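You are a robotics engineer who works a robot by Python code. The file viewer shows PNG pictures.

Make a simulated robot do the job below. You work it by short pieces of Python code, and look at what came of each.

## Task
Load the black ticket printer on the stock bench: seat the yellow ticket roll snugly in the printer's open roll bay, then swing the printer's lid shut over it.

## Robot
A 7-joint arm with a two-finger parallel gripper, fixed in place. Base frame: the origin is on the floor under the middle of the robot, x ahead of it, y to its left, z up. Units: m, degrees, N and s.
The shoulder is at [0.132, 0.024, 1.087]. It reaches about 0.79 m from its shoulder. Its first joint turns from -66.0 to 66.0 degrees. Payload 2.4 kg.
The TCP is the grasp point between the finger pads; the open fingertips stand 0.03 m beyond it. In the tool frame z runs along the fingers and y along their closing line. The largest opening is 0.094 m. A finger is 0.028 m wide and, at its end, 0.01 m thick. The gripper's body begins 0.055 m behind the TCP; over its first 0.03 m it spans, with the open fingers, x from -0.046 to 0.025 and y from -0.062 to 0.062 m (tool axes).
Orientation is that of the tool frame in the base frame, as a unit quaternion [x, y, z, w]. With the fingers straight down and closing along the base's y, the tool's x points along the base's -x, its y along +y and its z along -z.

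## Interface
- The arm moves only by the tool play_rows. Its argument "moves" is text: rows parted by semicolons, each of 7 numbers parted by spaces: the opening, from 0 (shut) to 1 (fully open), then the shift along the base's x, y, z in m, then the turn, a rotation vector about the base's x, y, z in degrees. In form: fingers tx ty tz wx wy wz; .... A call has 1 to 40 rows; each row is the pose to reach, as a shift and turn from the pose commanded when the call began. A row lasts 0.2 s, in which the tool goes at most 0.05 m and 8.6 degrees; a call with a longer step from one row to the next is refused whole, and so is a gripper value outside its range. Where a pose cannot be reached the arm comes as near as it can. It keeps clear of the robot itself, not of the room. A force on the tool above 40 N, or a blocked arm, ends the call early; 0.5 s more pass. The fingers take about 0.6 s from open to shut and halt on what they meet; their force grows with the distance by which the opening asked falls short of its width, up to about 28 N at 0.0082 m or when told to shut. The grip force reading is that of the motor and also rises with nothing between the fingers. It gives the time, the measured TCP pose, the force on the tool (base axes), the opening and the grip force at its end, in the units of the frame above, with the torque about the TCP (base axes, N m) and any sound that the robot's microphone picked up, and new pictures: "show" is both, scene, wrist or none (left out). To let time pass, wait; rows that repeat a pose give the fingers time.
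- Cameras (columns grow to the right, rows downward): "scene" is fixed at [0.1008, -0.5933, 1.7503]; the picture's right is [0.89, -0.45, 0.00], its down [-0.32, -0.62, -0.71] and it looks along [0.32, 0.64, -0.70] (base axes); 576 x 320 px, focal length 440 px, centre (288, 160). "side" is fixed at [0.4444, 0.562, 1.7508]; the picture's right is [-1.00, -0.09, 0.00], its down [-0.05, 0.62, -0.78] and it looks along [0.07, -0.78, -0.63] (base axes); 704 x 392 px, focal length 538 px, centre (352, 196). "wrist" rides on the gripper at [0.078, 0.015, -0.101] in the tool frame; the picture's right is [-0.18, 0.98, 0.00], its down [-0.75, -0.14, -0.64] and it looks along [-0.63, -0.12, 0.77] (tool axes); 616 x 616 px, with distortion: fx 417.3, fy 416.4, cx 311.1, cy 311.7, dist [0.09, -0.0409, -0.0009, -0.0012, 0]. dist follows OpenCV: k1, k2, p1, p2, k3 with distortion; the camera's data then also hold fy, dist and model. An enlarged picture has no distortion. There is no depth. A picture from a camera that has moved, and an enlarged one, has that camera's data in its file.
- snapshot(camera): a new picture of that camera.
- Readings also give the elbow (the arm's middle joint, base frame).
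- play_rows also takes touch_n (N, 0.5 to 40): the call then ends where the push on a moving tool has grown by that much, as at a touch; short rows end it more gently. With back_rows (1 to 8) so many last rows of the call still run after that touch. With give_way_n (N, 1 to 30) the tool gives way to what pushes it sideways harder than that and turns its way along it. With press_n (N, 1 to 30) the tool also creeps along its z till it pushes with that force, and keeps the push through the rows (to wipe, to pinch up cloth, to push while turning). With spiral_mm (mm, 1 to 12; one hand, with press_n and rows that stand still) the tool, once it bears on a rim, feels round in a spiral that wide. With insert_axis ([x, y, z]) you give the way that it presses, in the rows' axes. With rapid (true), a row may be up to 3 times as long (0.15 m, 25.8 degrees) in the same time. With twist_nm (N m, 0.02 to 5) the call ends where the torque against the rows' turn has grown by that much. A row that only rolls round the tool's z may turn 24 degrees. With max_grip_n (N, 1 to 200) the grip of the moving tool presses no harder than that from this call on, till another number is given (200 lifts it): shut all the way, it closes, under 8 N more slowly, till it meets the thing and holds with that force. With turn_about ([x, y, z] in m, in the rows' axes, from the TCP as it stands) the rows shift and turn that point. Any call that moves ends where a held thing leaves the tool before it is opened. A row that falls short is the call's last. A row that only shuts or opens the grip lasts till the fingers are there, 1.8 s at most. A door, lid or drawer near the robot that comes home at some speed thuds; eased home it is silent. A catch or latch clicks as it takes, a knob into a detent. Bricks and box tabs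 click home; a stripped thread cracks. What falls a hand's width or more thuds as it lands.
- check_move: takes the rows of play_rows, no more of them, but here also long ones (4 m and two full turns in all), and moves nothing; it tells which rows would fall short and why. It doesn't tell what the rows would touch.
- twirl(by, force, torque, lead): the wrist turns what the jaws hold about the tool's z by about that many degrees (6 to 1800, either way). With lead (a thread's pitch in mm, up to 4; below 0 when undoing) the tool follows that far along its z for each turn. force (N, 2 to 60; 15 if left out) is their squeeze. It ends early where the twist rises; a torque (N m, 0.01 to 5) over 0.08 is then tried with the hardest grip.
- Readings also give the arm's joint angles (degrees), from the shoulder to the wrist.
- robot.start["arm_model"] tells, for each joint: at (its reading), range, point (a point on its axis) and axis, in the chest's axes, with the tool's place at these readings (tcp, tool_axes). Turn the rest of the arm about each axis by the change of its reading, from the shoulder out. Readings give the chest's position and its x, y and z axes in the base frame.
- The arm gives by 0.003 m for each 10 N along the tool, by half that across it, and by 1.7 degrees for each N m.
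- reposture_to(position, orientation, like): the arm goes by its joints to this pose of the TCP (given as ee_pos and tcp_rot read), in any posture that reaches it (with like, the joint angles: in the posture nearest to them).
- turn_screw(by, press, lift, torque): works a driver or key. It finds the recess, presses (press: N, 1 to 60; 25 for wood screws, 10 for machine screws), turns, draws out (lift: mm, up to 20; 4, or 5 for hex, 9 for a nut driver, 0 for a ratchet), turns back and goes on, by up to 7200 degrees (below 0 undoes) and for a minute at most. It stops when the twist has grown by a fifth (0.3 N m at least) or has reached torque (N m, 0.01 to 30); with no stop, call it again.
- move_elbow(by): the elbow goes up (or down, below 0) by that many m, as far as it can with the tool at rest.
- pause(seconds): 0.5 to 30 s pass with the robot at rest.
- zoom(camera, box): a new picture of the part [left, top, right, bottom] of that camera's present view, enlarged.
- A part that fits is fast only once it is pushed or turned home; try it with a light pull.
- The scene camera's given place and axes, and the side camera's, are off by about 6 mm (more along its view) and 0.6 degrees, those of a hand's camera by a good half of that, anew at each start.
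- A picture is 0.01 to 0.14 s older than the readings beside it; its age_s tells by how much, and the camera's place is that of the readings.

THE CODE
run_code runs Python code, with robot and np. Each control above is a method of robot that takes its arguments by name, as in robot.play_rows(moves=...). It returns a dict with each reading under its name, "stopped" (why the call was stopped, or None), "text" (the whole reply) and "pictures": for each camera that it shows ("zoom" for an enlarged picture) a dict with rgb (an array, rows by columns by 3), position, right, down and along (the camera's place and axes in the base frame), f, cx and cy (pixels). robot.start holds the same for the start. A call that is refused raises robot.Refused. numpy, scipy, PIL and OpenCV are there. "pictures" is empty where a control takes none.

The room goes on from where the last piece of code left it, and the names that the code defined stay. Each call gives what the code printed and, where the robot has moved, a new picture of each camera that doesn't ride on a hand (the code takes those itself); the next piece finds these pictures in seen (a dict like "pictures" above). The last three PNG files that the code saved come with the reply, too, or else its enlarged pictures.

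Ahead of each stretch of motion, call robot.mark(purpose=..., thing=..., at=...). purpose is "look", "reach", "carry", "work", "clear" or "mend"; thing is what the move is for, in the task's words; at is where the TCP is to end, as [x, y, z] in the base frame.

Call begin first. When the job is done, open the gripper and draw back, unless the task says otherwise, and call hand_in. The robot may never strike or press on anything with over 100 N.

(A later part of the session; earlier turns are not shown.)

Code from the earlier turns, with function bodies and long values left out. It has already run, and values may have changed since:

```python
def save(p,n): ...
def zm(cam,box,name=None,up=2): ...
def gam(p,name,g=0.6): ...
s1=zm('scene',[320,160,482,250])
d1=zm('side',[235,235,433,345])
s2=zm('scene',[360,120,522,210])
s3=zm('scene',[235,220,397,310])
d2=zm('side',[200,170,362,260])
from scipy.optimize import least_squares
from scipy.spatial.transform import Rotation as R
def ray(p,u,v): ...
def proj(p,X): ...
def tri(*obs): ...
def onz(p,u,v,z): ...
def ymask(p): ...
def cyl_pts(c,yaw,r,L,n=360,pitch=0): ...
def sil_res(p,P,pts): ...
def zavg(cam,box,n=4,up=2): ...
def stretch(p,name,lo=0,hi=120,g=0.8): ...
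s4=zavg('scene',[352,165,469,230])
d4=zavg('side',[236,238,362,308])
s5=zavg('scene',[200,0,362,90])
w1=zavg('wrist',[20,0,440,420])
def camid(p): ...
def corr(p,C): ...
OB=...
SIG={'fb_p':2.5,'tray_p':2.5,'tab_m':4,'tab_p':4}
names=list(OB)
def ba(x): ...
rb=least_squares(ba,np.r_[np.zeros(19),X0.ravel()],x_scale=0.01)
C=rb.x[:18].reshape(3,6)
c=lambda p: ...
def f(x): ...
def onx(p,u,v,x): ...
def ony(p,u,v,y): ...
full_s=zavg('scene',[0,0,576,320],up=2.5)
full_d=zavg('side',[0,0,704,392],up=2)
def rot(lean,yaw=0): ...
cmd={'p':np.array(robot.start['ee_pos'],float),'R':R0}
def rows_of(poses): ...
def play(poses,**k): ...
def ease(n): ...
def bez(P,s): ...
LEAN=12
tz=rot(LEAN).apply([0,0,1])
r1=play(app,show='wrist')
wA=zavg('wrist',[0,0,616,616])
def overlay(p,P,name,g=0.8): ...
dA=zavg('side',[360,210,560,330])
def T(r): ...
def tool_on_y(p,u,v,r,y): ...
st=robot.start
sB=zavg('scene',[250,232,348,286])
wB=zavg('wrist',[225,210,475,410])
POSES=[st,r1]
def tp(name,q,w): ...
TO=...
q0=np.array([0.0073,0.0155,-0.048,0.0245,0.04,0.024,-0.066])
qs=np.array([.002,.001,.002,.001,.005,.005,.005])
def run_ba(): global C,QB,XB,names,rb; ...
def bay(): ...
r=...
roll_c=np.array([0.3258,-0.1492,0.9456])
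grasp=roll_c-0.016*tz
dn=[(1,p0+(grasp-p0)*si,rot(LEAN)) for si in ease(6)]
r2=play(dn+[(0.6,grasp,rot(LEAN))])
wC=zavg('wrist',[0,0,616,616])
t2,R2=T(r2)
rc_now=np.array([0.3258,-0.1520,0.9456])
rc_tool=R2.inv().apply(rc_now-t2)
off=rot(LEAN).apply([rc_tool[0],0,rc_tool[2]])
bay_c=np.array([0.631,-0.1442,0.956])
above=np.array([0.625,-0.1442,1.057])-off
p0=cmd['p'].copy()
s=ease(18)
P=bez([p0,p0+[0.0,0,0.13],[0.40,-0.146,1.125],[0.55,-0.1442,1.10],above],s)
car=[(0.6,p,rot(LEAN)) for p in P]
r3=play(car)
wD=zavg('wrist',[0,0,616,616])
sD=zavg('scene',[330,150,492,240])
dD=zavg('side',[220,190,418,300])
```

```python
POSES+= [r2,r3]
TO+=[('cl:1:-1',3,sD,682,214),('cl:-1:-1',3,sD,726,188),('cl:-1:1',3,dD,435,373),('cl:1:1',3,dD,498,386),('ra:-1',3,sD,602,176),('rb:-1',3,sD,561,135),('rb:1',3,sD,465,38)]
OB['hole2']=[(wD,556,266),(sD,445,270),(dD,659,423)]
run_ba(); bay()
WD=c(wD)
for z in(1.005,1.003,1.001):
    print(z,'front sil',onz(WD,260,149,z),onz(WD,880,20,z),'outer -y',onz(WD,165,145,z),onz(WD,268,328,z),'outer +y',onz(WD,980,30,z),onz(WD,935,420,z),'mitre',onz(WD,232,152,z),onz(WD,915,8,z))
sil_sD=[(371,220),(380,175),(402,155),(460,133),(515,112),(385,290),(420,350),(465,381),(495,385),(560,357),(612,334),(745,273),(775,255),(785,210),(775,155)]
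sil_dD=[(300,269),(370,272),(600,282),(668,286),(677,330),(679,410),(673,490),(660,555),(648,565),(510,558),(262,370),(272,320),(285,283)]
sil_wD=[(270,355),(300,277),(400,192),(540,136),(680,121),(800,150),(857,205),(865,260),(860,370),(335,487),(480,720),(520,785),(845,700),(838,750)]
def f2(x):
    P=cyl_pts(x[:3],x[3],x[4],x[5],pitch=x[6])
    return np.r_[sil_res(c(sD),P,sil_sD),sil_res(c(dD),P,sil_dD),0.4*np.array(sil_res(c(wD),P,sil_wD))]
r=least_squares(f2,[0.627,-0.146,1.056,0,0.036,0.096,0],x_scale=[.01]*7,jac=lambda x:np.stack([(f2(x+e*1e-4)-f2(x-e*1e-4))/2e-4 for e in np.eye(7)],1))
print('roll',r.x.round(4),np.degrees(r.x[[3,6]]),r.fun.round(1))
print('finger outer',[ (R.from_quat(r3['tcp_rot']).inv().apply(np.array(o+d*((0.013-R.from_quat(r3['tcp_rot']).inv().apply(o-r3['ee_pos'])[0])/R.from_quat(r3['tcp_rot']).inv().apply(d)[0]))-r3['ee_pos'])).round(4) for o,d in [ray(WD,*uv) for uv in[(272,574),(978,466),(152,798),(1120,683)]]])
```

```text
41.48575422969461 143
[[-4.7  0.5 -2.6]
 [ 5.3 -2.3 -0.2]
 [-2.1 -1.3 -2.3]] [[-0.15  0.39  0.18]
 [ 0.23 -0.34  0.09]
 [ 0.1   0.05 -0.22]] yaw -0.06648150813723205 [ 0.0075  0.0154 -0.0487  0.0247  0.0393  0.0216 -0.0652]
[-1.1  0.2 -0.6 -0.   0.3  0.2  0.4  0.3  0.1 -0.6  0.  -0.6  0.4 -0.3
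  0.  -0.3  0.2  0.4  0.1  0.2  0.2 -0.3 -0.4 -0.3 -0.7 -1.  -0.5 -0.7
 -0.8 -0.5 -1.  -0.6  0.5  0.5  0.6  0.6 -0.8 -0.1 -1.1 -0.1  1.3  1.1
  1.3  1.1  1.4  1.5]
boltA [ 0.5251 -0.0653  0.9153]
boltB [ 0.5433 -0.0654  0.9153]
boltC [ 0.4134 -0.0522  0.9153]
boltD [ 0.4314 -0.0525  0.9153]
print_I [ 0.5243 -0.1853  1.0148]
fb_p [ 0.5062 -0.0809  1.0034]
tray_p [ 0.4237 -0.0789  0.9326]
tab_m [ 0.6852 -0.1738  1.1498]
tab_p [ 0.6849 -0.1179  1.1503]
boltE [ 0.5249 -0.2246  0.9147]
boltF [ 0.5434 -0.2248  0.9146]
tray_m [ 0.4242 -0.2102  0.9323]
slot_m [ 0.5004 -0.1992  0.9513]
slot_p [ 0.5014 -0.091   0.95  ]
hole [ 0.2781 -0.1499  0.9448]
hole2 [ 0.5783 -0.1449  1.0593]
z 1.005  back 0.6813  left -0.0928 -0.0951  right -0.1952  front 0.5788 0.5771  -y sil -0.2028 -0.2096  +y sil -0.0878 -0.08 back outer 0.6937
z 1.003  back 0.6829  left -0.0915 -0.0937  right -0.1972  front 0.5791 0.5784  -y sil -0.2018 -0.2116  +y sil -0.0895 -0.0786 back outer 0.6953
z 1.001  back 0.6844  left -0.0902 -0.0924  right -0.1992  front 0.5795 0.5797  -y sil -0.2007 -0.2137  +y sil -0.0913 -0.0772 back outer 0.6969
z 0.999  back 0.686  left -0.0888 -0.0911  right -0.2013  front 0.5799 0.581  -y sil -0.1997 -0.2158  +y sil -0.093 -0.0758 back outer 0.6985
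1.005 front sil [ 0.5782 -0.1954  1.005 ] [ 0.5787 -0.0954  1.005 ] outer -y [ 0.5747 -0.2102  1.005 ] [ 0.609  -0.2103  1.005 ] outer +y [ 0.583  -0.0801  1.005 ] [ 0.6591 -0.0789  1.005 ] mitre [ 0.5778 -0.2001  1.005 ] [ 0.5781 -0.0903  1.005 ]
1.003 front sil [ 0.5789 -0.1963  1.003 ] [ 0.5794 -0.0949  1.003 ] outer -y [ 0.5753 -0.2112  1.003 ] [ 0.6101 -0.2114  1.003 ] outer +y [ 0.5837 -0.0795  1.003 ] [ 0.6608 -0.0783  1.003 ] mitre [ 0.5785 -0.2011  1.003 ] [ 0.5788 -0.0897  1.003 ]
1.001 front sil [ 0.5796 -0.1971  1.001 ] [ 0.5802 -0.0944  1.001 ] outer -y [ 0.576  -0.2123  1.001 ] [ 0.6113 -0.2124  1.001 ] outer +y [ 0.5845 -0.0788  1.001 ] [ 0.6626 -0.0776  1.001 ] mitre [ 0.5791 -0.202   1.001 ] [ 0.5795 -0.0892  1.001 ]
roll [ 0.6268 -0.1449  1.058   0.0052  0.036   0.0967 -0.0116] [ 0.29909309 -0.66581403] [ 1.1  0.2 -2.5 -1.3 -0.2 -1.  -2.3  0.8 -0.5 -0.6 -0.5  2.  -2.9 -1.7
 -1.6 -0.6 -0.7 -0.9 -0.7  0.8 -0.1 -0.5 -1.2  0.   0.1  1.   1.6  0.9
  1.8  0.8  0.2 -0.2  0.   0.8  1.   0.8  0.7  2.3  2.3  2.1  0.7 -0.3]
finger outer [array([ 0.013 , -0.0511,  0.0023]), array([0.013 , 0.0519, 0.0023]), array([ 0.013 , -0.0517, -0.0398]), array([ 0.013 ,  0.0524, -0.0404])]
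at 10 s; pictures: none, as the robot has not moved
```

```python
p0=cmd['p'].copy(); Rr=cmd['R']
robot.mark(purpose='carry',thing='yellow ticket roll',at=[0.630,-0.1455,0.970])
dz=np.r_[np.arange(0.004,0.0241,0.004),np.arange(0.029,0.0941,0.005),0.097,np.arange(0.099,0.1101,0.0015)]
dx=np.interp(dz,[0,0.008,0.016,0.024],[0,0.003,0.0047,0.005]); dy=np.interp(dz,[0,0.016],[0,0.0003])
ins=[(0.6,p0+[a,b,-z],Rr) for a,b,z in zip(dx,dy,dz)]
print(len(ins))
r4=play(ins,touch_n=4)
wE=zavg('wrist',[0,0,616,616]); gam(wE,'a.png',0.7)
sE=zavg('scene',[330,150,492,240]); gam(sE,'b.png',0.65)
dE=zavg('side',[220,200,418,310]); gam(dE,'c.png',0.65)
```

```text
29
clock: 15.7
ee_pos: [0.6293, -0.1441, 0.9734]
tcp_rot: [0.0, 0.995, -0.001, 0.104]
force: [-0.4, 0.0, -1.6]
torque: [-0.03, -0.04, 0.05]
gripper_width: 0.0726
grasp_force: 28.1
joint angles: [34.6, -26.5, 49.9, 72.1, 2.2, 46.1, -9.5]
elbow: [0.3482, -0.1112, 1.2889]
joints allow a turn about the tool's z of: [190.0, -160.0]
chest position: [-0.0001, 0.0008, 1.1196]
chest axes: [[1.0, 0.0, 0.0], [0.0, 1.0, 0.0], [0.0, 0.0, 1.0]]
stopped in row 25: the force on the tool changed by as much as was asked; the commanded pose now lies on the row's line, as far along as the tool got
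at 16 s; pictures: scene, side, a.png, b.png, c.png
```

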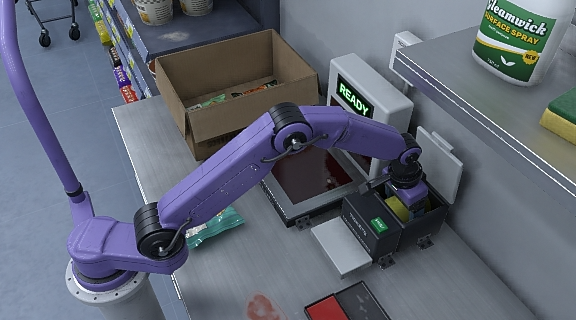

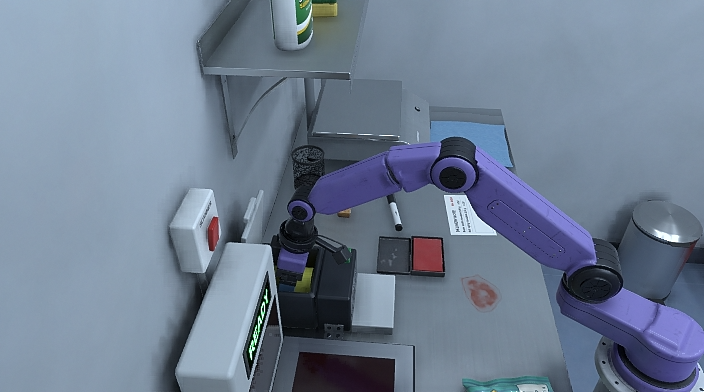

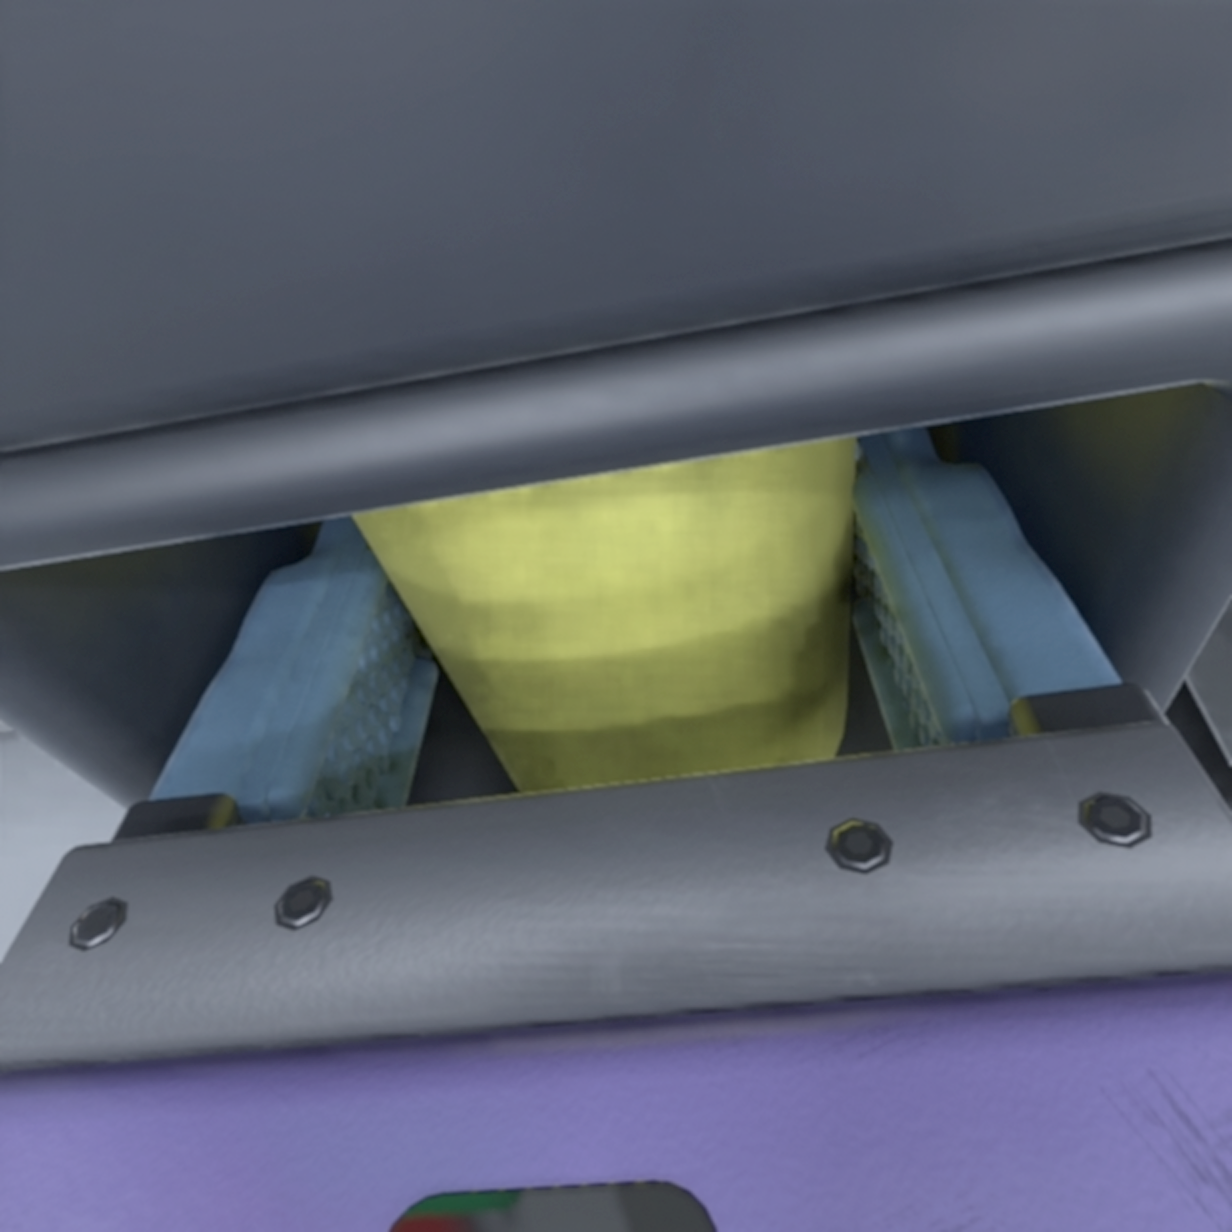

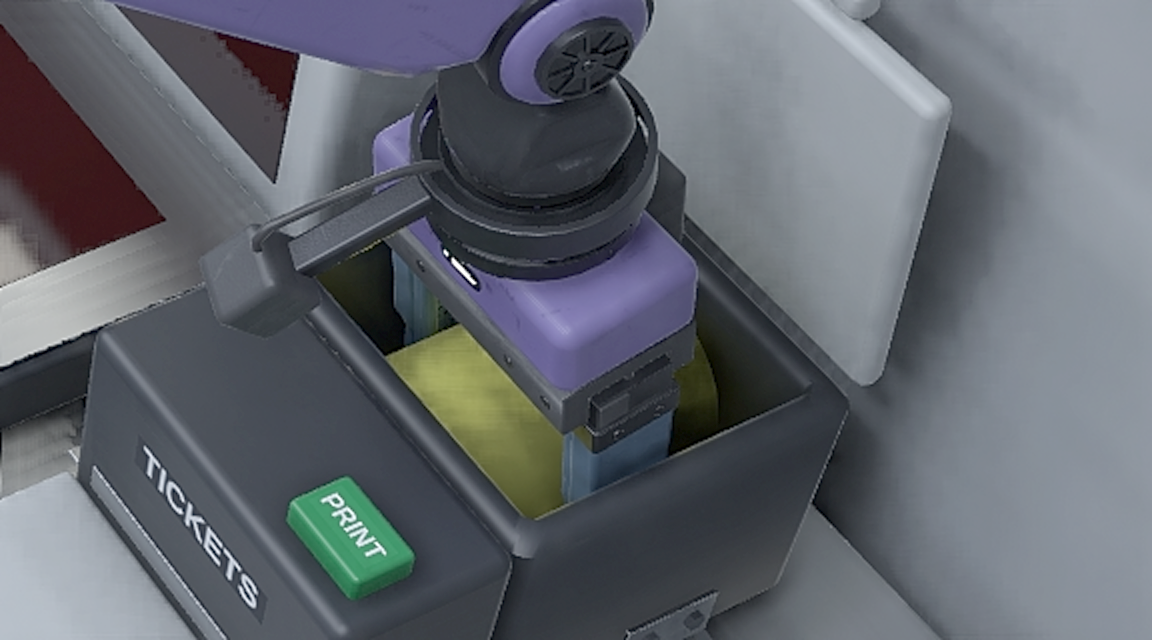

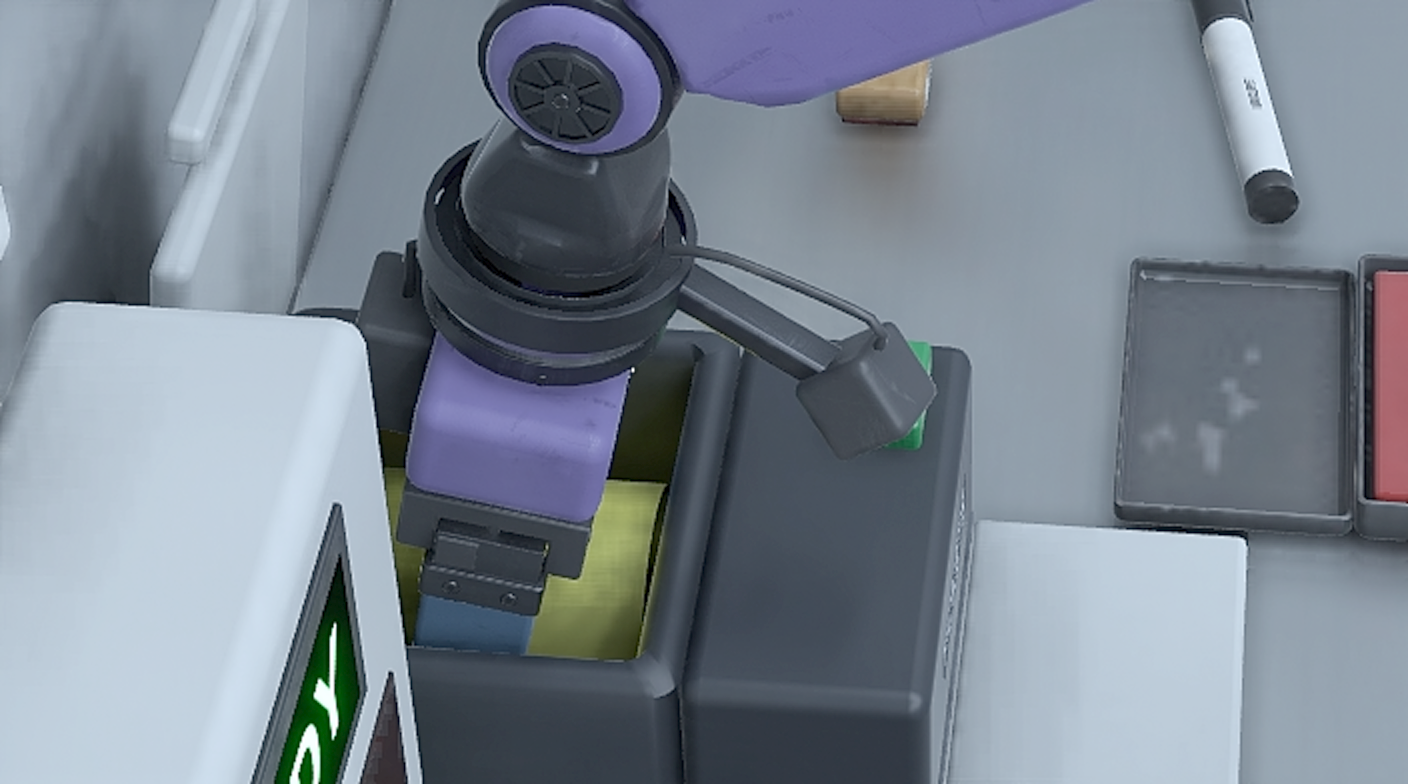

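```python
WE=c(wE)
for z in (1.005,1.004,1.003): print(z,onz(WE,0,722,z),onz(WE,125,805,z),onz(WE,1228,612,z),onz(WE,1168,708,z))
print(tool_on_y(sE,618,433,r4,-.0517),tool_on_y(sE,660,408,r4,-.0517),tool_on_y(dE,450,586,r4,.0517),tool_on_y(dE,509,599,r4,.0517))
# lid as a rounded box
sph=np.array([[np.cos(a)*np.cos(b),np.sin(a)*np.cos(b),np.sin(b)] for a in np.linspace(0,2*np.pi,24,endpoint=False) for b in np.linspace(-np.pi/2,np.pi/2,13)])
def rbox(cn,phi,h,rad):
    u=np.array([-np.cos(phi),0,np.sin(phi)]); n=np.array([np.sin(phi),0,np.cos(phi)]); y=np.array([0,1,0])
    cs=[cn+a*(h[0]-rad)*u+b*(h[1]-rad)*y+d*(h[2]-rad)*n for a in(-1,1) for b in(-1,1) for d in(-1,1)]
    return np.vstack([q+rad*sph for q in cs])
lid_s2=[(407,60),(390,190),(374,320),(420,43),(435,46),(490,93),(690,270),(733,308),(739,325),(705,460),(672,585),(655,598),(640,592),(520,472),(385,342)]
lid_d2=[(530,173),(512,182),(495,225),(550,182),(552,220),(545,400),(537,590),(359,595),(358,625),(380,530),(398,478)]
tab_s2=[(508,95),(516,84),(532,82),(600,138),(664,193),(669,207),(665,224),(648,233),(507,112),(570,170)]
tab_d2=[(445,243),(460,239),(482,243),(488,265),(410,330),(377,422),(377,450),(395,459),(417,459),(455,365)]
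def jacf(f,n): return lambda x:np.stack([(f(x+e*1e-4)-f(x-e*1e-4))/2e-4 for e in np.eye(n)],1)
def fl(x):
    P=rbox(x[:3],x[3],x[4:7],0.003); Q=rbox(x[7:10],x[3],x[10:13],0.003)
    return np.r_[sil_res(c(s2),P,lid_s2),sil_res(c(d2),P,lid_d2),sil_res(c(s2),Q,tab_s2),sil_res(c(d2),Q,tab_d2)]
rl=least_squares(fl,[0.69,-0.145,1.077,1.45,0.065,0.067,0.005,0.686,-0.145,1.146,0.006,0.03,0.005],jac=jacf(fl,13),x_scale=0.01)
print(rl.x.round(4),np.degrees(rl.x[3]),rl.fun.round(1))
ph=rl.x[3]; u=np.array([-np.cos(ph),0,np.sin(ph)]); n=np.array([np.sin(ph),0,np.cos(ph)])
print('bottom mid',rl.x[:3]-rl.x[4]*u,'bottom inner',rl.x[:3]-rl.x[4]*u-rl.x[6]*n,'top outer',rl.x[:3]+rl.x[4]*u+rl.x[6]*n,'tab rel',(rl.x[7:10]-rl.x[:3])@u,(rl.x[7:10]-rl.x[:3])@n)
print('wall',onz(c(d2),533,630,0.9096),onz(c(s1),885,432,0.9096),onz(c(wD),0,540,0.9096),onz(c(wD),1010,375,0.9096))
print('shelf',tri((c(full_s),993,126),(c(full_d),700,146)),tri((c(full_s),982,172),(c(full_d),701,184)))
```

```text
1.005 [ 0.5964 -0.2093  1.005 ] [ 0.6171 -0.2084  1.005 ] [ 0.6054 -0.0808  1.005 ] [ 0.6234 -0.081   1.005 ]
1.004 [ 0.5977 -0.2108  1.004 ] [ 0.6188 -0.2099  1.004 ] [ 0.6068 -0.0799  1.004 ] [ 0.6252 -0.0801  1.004 ]
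1.003 [ 0.599  -0.2123  1.003 ] [ 0.6205 -0.2114  1.003 ] [ 0.6083 -0.0789  1.003 ] [ 0.627  -0.0791  1.003 ]
[ 0.007  -0.0517 -0.0482] [-0.0084 -0.0517 -0.0483] [-0.0074  0.0517 -0.05  ] [ 0.008   0.0517 -0.0497]
[ 0.6896 -0.1461  1.0767  1.4283  0.0648  0.0673  0.0048  0.6856 -0.1457
  1.1464  0.0056  0.0303  0.0048] 81.83518154492234 [ 0.3  0.5  1.6 -2.3 -0.6 -1.8 -1.6 -1.6  0.4 -1.5 -1.8 -0.1  0.3  1.2
 -1.4  2.5  3.7  2.6  2.2 -0.4 -1.3 -1.6  0.7 -0.  -0.5 -1.5  0.7 -2.1
 -0.3 -1.9 -2.3 -0.7 -1.5 -0.6  1.5  0.9  1.6  2.   0.4 -1.   0.2  1.5
  0.3  0.2 -0.3 -0.7]
bottom mid [ 0.69882919 -0.1460721   1.01258557] bottom inner [ 0.69410498 -0.1460721   1.01190776] top outer [ 0.6851562  -0.1460721   1.14148874] tab rel 0.06956557781839723 0.00588994607820599
wall [ 0.7281 -0.31    0.9096] [ 0.7291 -0.1904  0.9096] [ 0.7287 -0.4099  0.9096] [ 0.7287 -0.0224  0.9096]
shelf (array([ 0.5077, -0.1527,  1.4095]), [0.0001, 0.0001]) (array([ 0.5066, -0.153 ,  1.3786]), [0.0006, 0.0006])
at 16 s; pictures: none, as the robot has not moved
```

```python
cmd['p']=np.array([ins[-1][1][0],ins[-1][1][1],r4['ee_pos'][2]]); cmd['R']=rot(LEAN); print(cmd['p'])
p0=cmd['p']+[0,-0.0010,0]; g=0.0760/0.0943
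robot.mark(purpose='clear',thing='yellow ticket roll',at=(p0+[-0.002,0,0.078]).round(4).tolist())
rel=[(g,p0,rot(LEAN))]*4
for si in ease(9):
    dzz=0.078*si
    rel.append((g if dzz<0.05 else g-0.2*(dzz-0.045)/0.033,p0+[-0.002*si,0,dzz],rot(LEAN)))
r5=play(rel)
wF=zavg('wrist',[0,0,616,616]); overlay(wF,cyl_pts(np.array([0.631,-0.1445,0.9575]),0,0.036,0.0964,90),'a.png',0.7)
sF=zavg('scene',[330,150,492,240]); gam(sF,'b.png',0.65)
```

```text
[ 0.62828164 -0.1439      0.9734    ]
clock: 18.6
ee_pos: [0.6275, -0.1457, 1.0516]
tcp_rot: [0.0, 0.994, -0.001, 0.106]
force: [0.6, 0.0, 0.9]
torque: [-0.03, 0.01, 0.0]
gripper_width: 0.0585
grasp_force: 0.1
joint angles: [33.0, -24.4, 42.9, 67.8, 2.0, 57.3, -9.6]
elbow: [0.3265, -0.1064, 1.3148]
joints allow a turn about the tool's z of: [190.0, -160.0]
chest position: [-0.0001, 0.0008, 1.1196]
chest axes: [[1.0, 0.0, 0.0], [0.0, 1.0, 0.0], [0.0, 0.0, 1.0]]
at 19 s; pictures: scene, side, a.png, b.png
```

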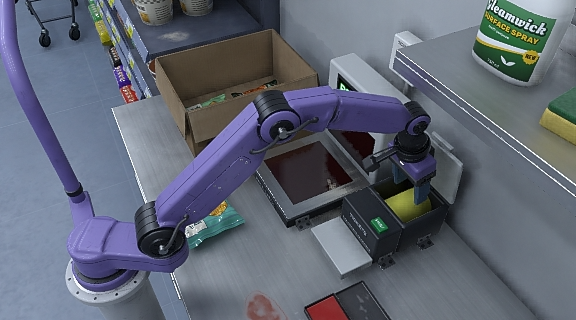

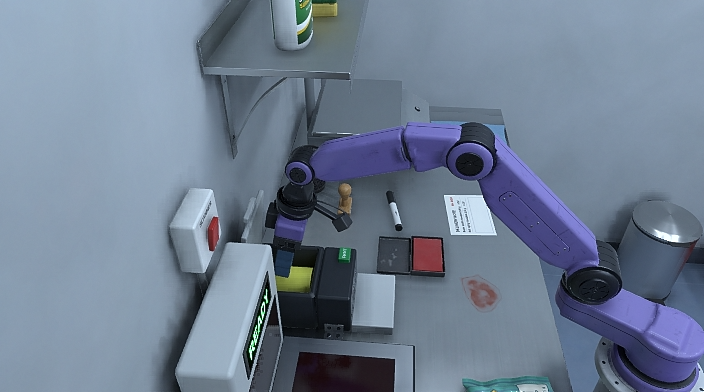

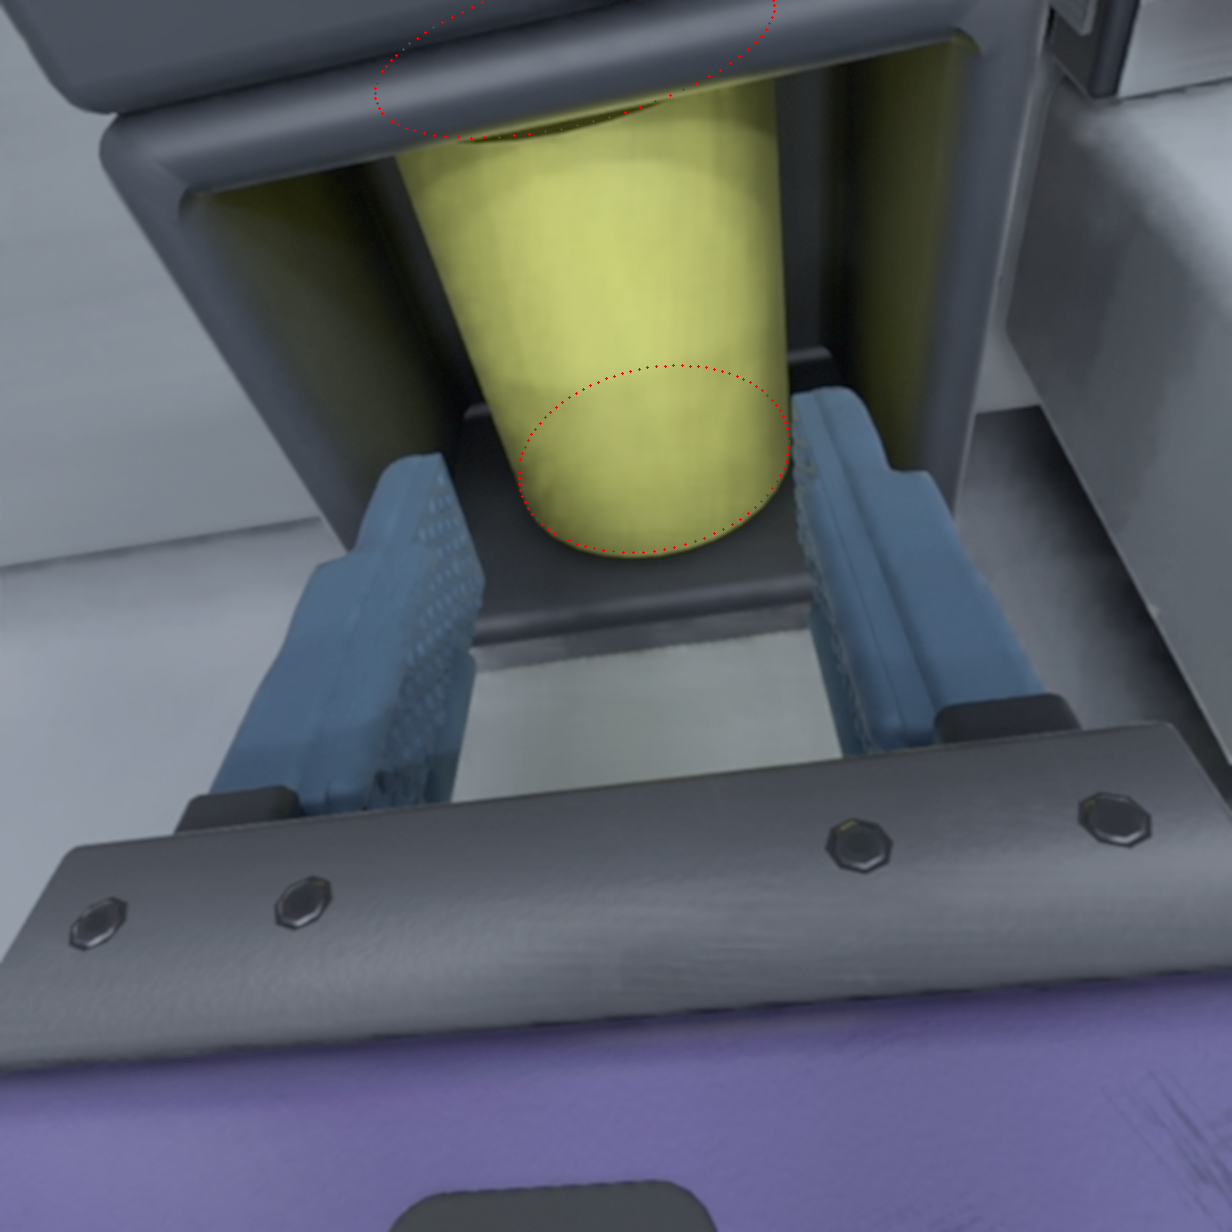

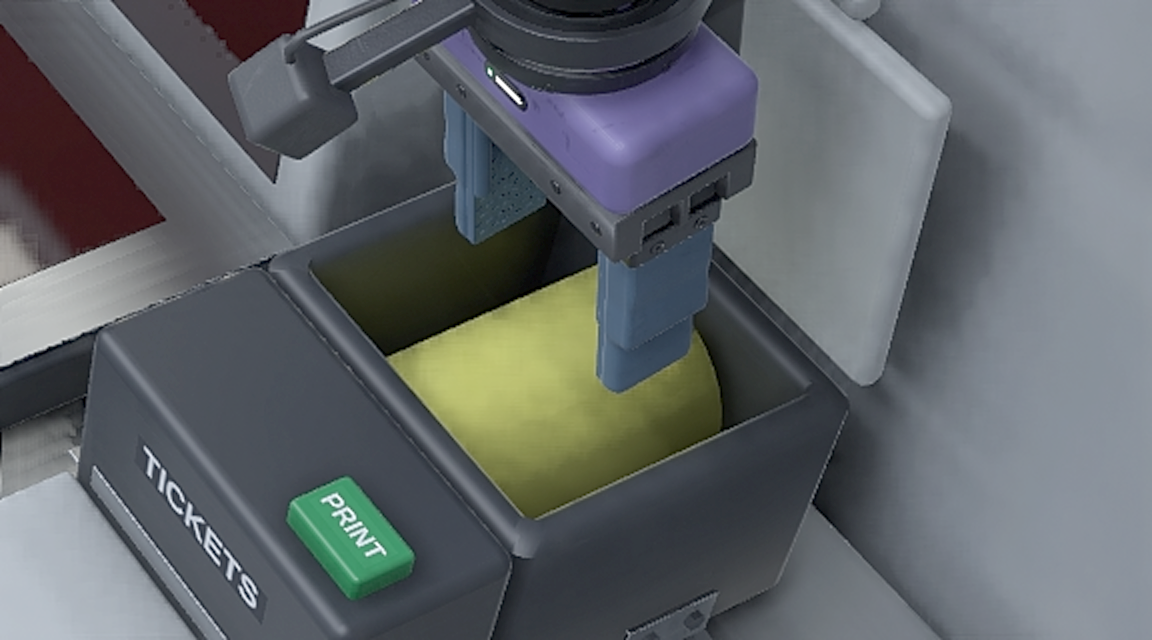

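```python
H=np.array([0.6985,0,1.0122]); PH0=np.radians(81.9); YP=-0.098
def un(ph): return np.array([-np.cos(ph),0,np.sin(ph)]),np.array([np.sin(ph),0,np.cos(ph)])
def boxpts(lo,hi,n=7):
    g=np.stack(np.meshgrid(*[np.linspace(a,b,n) for a,b in zip(lo,hi)]),-1).reshape(-1,3); return g
def hand_pts(w):
    P=[boxpts([-.0135,s*w/2,0],[.0135,s*(w/2+.01),.03],11) for s in(-1,1)]+[boxpts([-.015,s*w/2,-.065],[.015,s*(w/2+.0155),.002]) for s in(-1,1)]
    P+=[boxpts([-.025,-.048,-.12],[.025,.048,-.055],11),boxpts([-.046,-.025,-.12],[-.025,.025,-.058]),boxpts([-.036,-.036,-.225],[.036,.036,-.12]),boxpts([.058,-.005,-.13],[.105,.035,-.085])]
    return np.vstack(P)
def dbox(P,cn,A,h):
    q=np.abs((P-cn)@A)-h; return (np.linalg.norm(np.maximum(q,0),axis=1)+np.minimum(q.max(1),0)).min()
def clear(g,p,Rr,ph=PH0):
    P=p+Rr.apply(hand_pts(g*0.0943)); u,n=un(ph); A=np.stack([u,[0,1,0],n],1); y=np.array([0,-0.1458,0]); I=np.eye(3)
    return np.array([dbox(P,H+y+0.0651*u,A,[.0648,.0673,.0048]),dbox(P,H+y+0.1347*u+0.0059*n,A,[.0056,.0303,.0048]),0.728-P[:,0].max(),dbox(P,np.array([.66,.08,1.04]),I,[.04,.112,.133]),dbox(P,np.array([.617,-.45,1.394]),I,[.111,.298,.016]),dbox(P,np.array([.5245,-.185,1.01]),I,[.013,.018,.006])])*1000
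def push_pose(ph,lean,gap=0,d=0.015):
    u,n=un(ph); th=np.radians(lean); t=np.array([np.sin(th),0,-np.cos(th)]); m=np.array([np.cos(th),0,np.sin(th)])
    e=H+0.1269*u+0.0018*n
    corner=e+(0.003+gap)*m+d*t if ph>np.pi/2-th else e+(0.003+gap)*n-d*u
    return corner+0.0132*m-0.03*t+[0,YP,0]
hook=push_pose(PH0,45,0.003); print(hook)
p0=cmd['p'].copy()
s=ease(14); P=bez([p0,[0.612,-0.13,1.11],[0.60,YP,1.185],[0.655,YP,1.218],hook],s)
le=np.interp(s,[0,0.62,1],[12,45,45]); gs=np.interp(s,[0,0.45,1],[0.6,0,0])
up=[(g,p,rot(l)) for g,p,l in zip(gs,P,le)]
for (g,p,Rr),l in zip(up,le): print(round(g,2),p.round(3),round(l,1),clear(g,p,Rr).round(0),(p-0.198*Rr.apply([0,0,1])).round(3))
phs=np.radians(np.linspace(81.9,0,12)); ls=np.interp(np.degrees(phs),[0,70,82],[32,45,45])
sw=[(0,push_pose(a,l),rot(l)) for a,l in zip(phs,ls)]
for (g,p,Rr),a in zip(sw,phs): print(round(np.degrees(a)),p.round(3),clear(g,p,Rr,a).round(0))
print(robot.check_move(moves=rows_of(up+sw))['text'])
```

```text
[ 0.68537152 -0.098       1.16227068]
0.58 [ 0.626 -0.144  1.054] 12.7 [20. 28. 70. 64. 97. 81.] [ 0.582 -0.144  1.247]
0.53 [ 0.624 -0.142  1.061] 14.6 [23. 30. 74. 62. 90. 82.] [ 0.574 -0.142  1.253]
0.45 [ 0.622 -0.139  1.072] 17.8 [28. 33. 80. 59. 80. 84.] [ 0.561 -0.139  1.261]
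0.35 [ 0.619 -0.134  1.088] 22.0 [40. 41. 85. 54. 68. 89.] [ 0.545 -0.134  1.271]
0.22 [ 0.617 -0.128  1.106] 27.1 [ 40.  56.  86.  49.  55. 101.] [ 0.527 -0.128  1.282]
0.08 [ 0.616 -0.122  1.127] 32.7 [ 36.  49.  84.  46.  43. 119.] [ 0.509 -0.122  1.293]
0.0 [ 0.619 -0.115  1.148] 38.6 [ 28.  34.  80.  50.  32. 141.] [ 0.495 -0.115  1.303]
0.0 [ 0.626 -0.108  1.168] 44.5 [ 25.  24.  72.  55.  28. 151.] [ 0.487 -0.108  1.31 ]
0.0 [ 0.639 -0.102  1.184] 45.0 [ 27.  22.  58.  54.  17. 165.] [ 0.499 -0.102  1.324]
0.0 [ 0.658 -0.099  1.187] 45.0 [ 17.  13.  40.  44.  18. 169.] [ 0.517 -0.099  1.327]
0.0 [ 0.672 -0.098  1.18 ] 45.0 [  8.   7.  26.  34.  23. 163.] [ 0.532 -0.098  1.32 ]
0.0 [ 0.68  -0.098  1.171] 45.0 [  4.   7.  17.  26.  29. 155.] [ 0.54  -0.098  1.311]
0.0 [ 0.684 -0.098  1.165] 45.0 [  2.   5.  13.  22.  34. 149.] [ 0.544 -0.098  1.305]
0.0 [ 0.685 -0.098  1.162] 45.0 [  2.   3.  12.  21.  36. 147.] [ 0.545 -0.098  1.302]
82 [ 0.683 -0.098  1.16 ] [ -1.   3.  14.  20.  38. 145.]
74 [ 0.667 -0.098  1.157] [ -1.   2.  30.  21.  41. 142.]
67 [ 0.652 -0.098  1.152] [ -0.   2.  46.  25.  44. 139.]
60 [ 0.637 -0.098  1.145] [ -0.   2.  60.  29.  48. 135.]
52 [ 0.624 -0.098  1.135] [ -0.   2.  74.  30.  54. 132.]
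45 [ 0.613 -0.098  1.126] [ -0.   2.  85.  32.  61. 129.]
37 [ 0.604 -0.098  1.115] [ -0.   2.  95.  36.  69. 117.]
30 [ 0.596 -0.098  1.104] [ -0.   4. 103.  42.  78. 105.]
22 [ 0.59  -0.098  1.091] [ -0.   7. 110.  46.  88.  94.]
15 [ 0.585 -0.098  1.078] [ -0.  10. 114.  49.  98.  83.]
7 [ 0.583 -0.098  1.064] [ -0.  12. 118.  50. 109.  74.]
0 [ 0.582 -0.098  1.049] [ -0.  13. 119.  49. 121.  67.]
every row is in reach
at 19 s; pictures: scene, side
```

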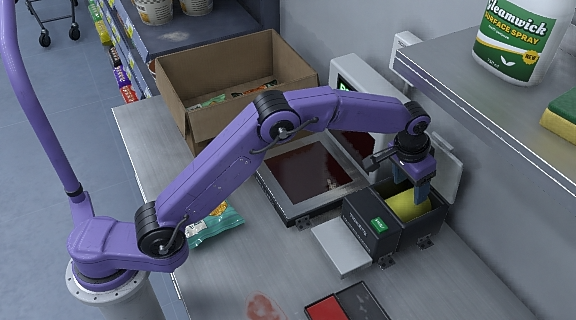

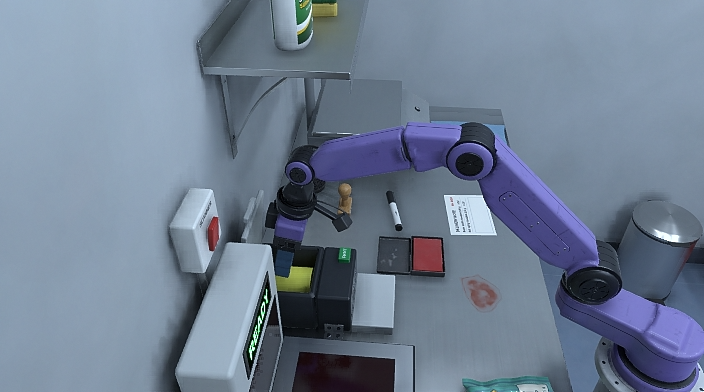

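```python
YP=-0.097
hook=push_pose(PH0,45,0.0035)
P=bez([p0,[0.612,-0.125,1.11],[0.60,YP,1.185],[0.661,YP,1.218],hook],s)
up=[(g,p,rot(l)) for g,p,l in zip(gs,P,le)]
robot.mark(purpose='reach',thing="printer's lid",at=hook.round(4).tolist())
r6=play(up); print(hook)
wG=zavg('wrist',[0,0,616,616]); gam(wG,'a.png',0.8)
sG=zavg('scene',[340,100,520,200]); gam(sG,'b.png',0.8)
dG=zavg('side',[190,150,388,260]); gam(dG,'c.png',0.8)
```

```text
clock: 21.8
ee_pos: [0.6875, -0.0968, 1.161]
tcp_rot: [0.001, 0.924, 0.001, 0.382]
force: [-0.2, -0.6, -0.8]
torque: [-0.01, 0.03, 0.01]
gripper_width: 0.0001
grasp_force: 21.8
joint angles: [32.4, -29.1, 30.4, 77.3, 5.1, 27.4, -6.7]
elbow: [0.2853, -0.0779, 1.3605]
joints allow a turn about the tool's z of: [200.0, -170.0]
chest position: [-0.0001, 0.0008, 1.1196]
chest axes: [[1.0, 0.0, 0.0], [0.0, 1.0, 0.0], [0.0, 0.0, 1.0]]
[ 0.68572508 -0.097       1.16262423]
at 22 s; pictures: scene, side, a.png, b.png, c.png
```

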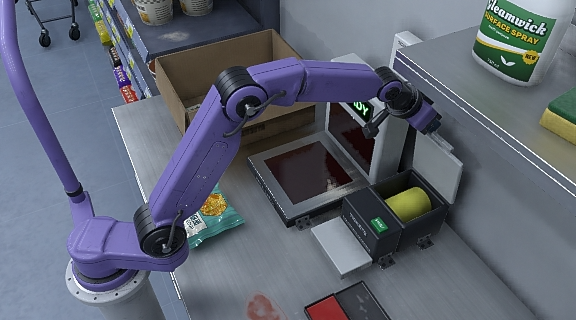

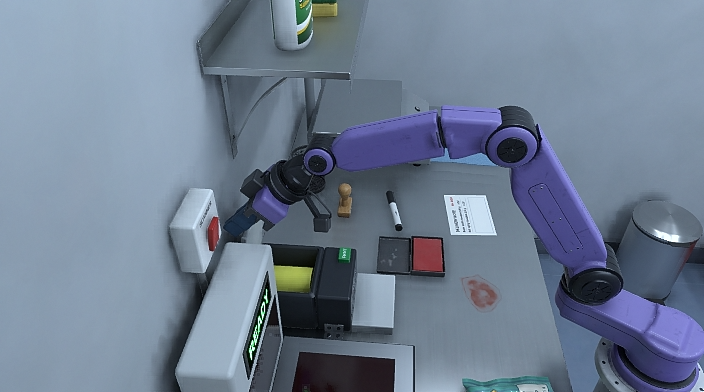

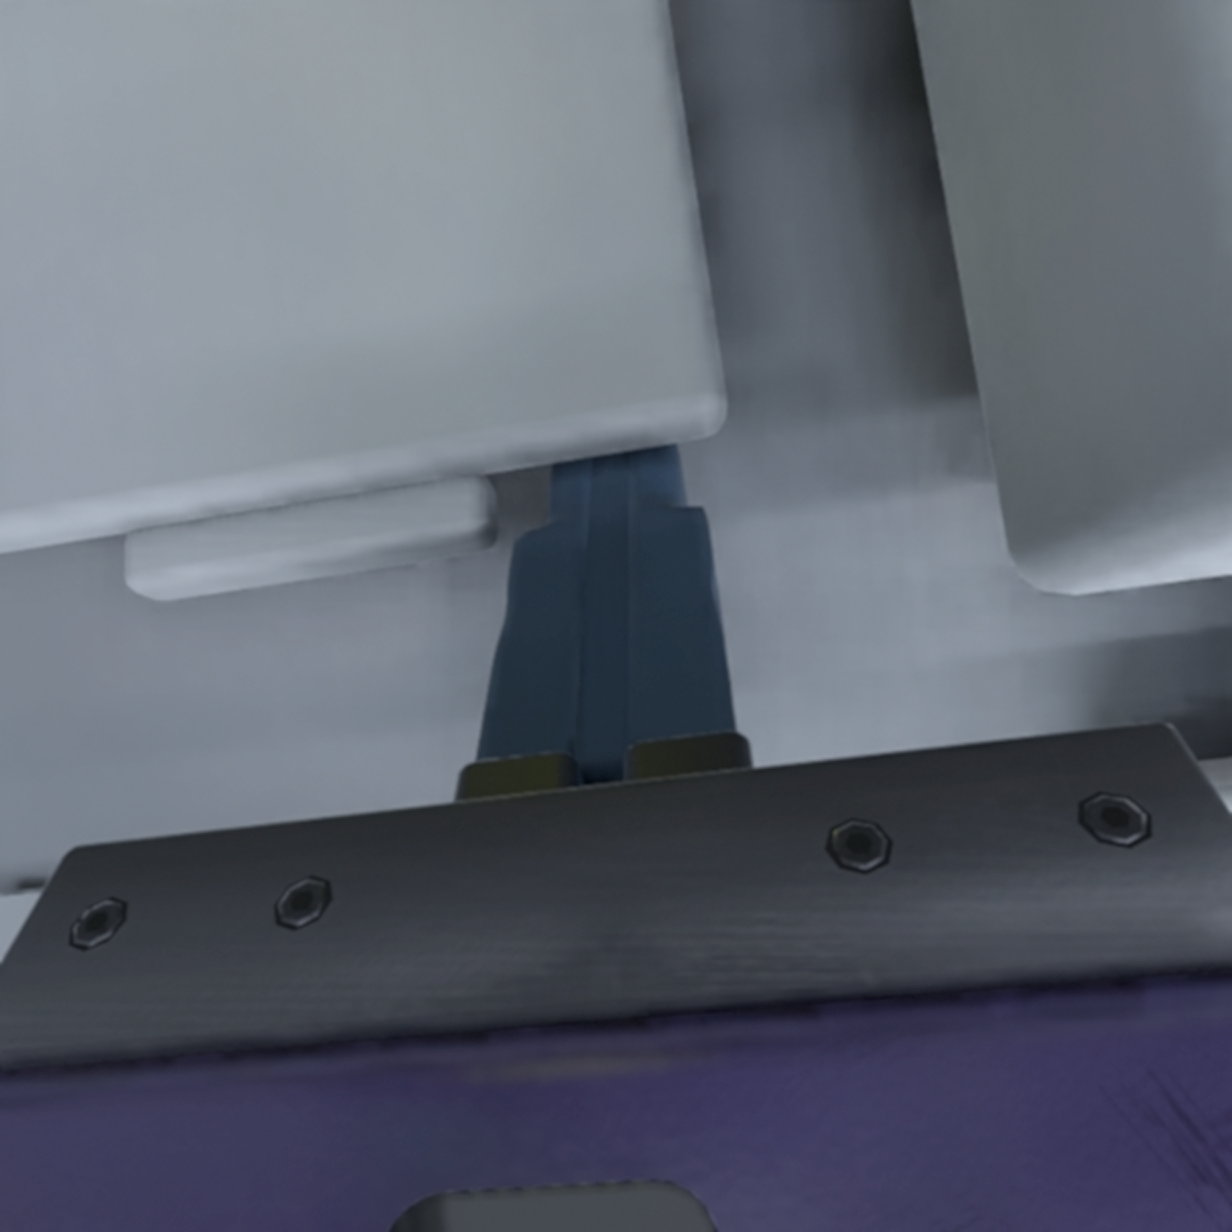

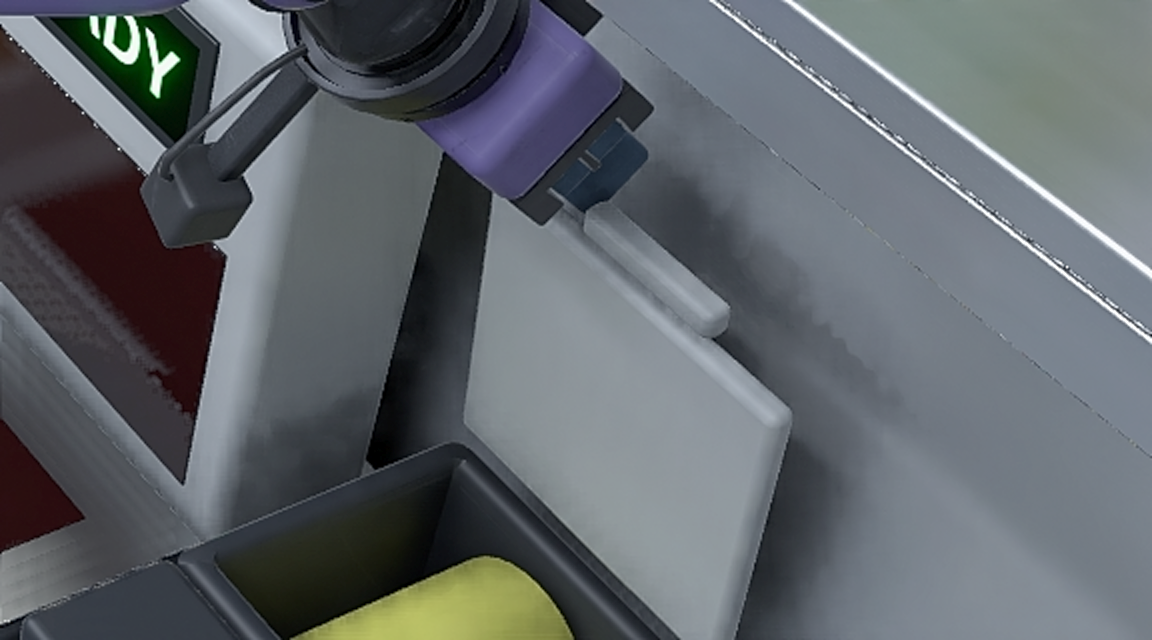

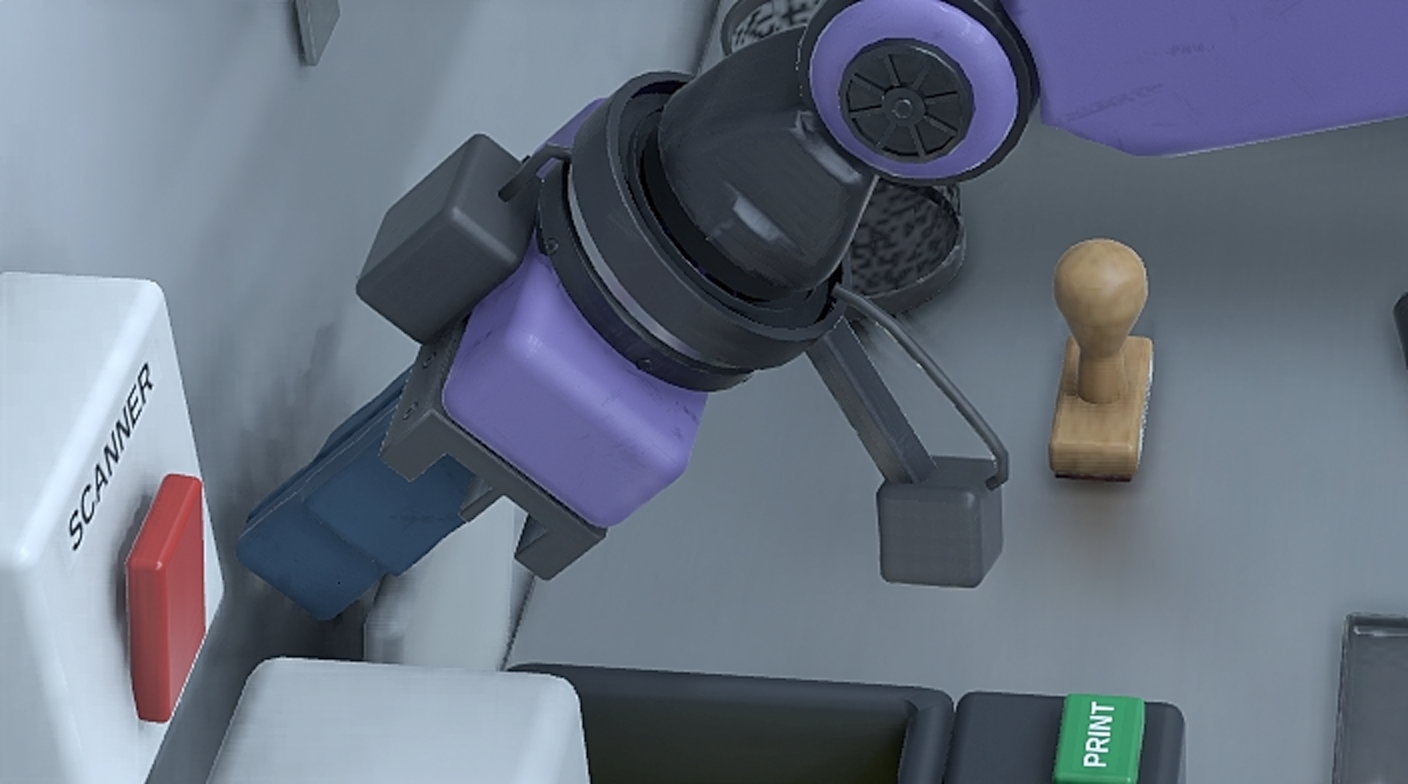

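```python
def lean_of(a): return float(np.interp(a,[0,70,82],[32,45,45]))
angs=83.5+(8-83.5)*ease(20)
sw=[(0,push_pose(np.radians(a),lean_of(a)),rot(lean_of(a))) for a in angs]
print(sw[0][1]-cmd['p'])
robot.mark(purpose='work',thing="printer's lid",at=push_pose(0,32).round(4).tolist())
r7=play(sw); print(sw[-1][1])
def lid_pts(ph):
    u,n=un(ph); y=np.array([0,1,0]); cn=H+[0,-0.1458,0]+0.0651*u; t=np.linspace(-1,1,25)[:,None]; out=[]
    for d in(-1,1):
        for a in(-1,1): out+=[cn+d*.0048*n+a*.0648*u+t*.0673*y,cn+d*.0048*n+t*.0648*u+a*.0673*y]
    return np.vstack(out)
wH=zavg('wrist',[0,0,616,616]); overlay(wH,lid_pts(np.radians(8)),'a.png',0.8)
sH=zavg('scene',[310,150,490,250]); overlay(sH,lid_pts(np.radians(8)),'b.png',0.8)
dH=zavg('side',[220,200,418,310]); overlay(dH,lid_pts(np.radians(8)),'c.png',0.8)
```

```text
[ 0.00002241  0.         -0.00218064]
clock: 26.1
ee_pos: [0.5834, -0.0967, 1.0658]
tcp_rot: [0.001, 0.957, 0.0, 0.29]
force: [-0.6, -1.0, 0.2]
torque: [0.01, 0.0, -0.01]
gripper_width: 0.0001
grasp_force: 21.7
joint angles: [36.5, -33.8, 23.5, 104.9, 5.0, 18.1, -6.9]
elbow: [0.2464, -0.0852, 1.3781]
joints allow a turn about the tool's z of: [220.0, -180.0]
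chest position: [-0.0001, 0.0008, 1.1196]
chest axes: [[1.0, 0.0, 0.0], [0.0, 1.0, 0.0], [0.0, 0.0, 1.0]]
[ 0.58281427 -0.097       1.06483028]
at 26 s; pictures: scene, side, a.png, b.png, c.png
```

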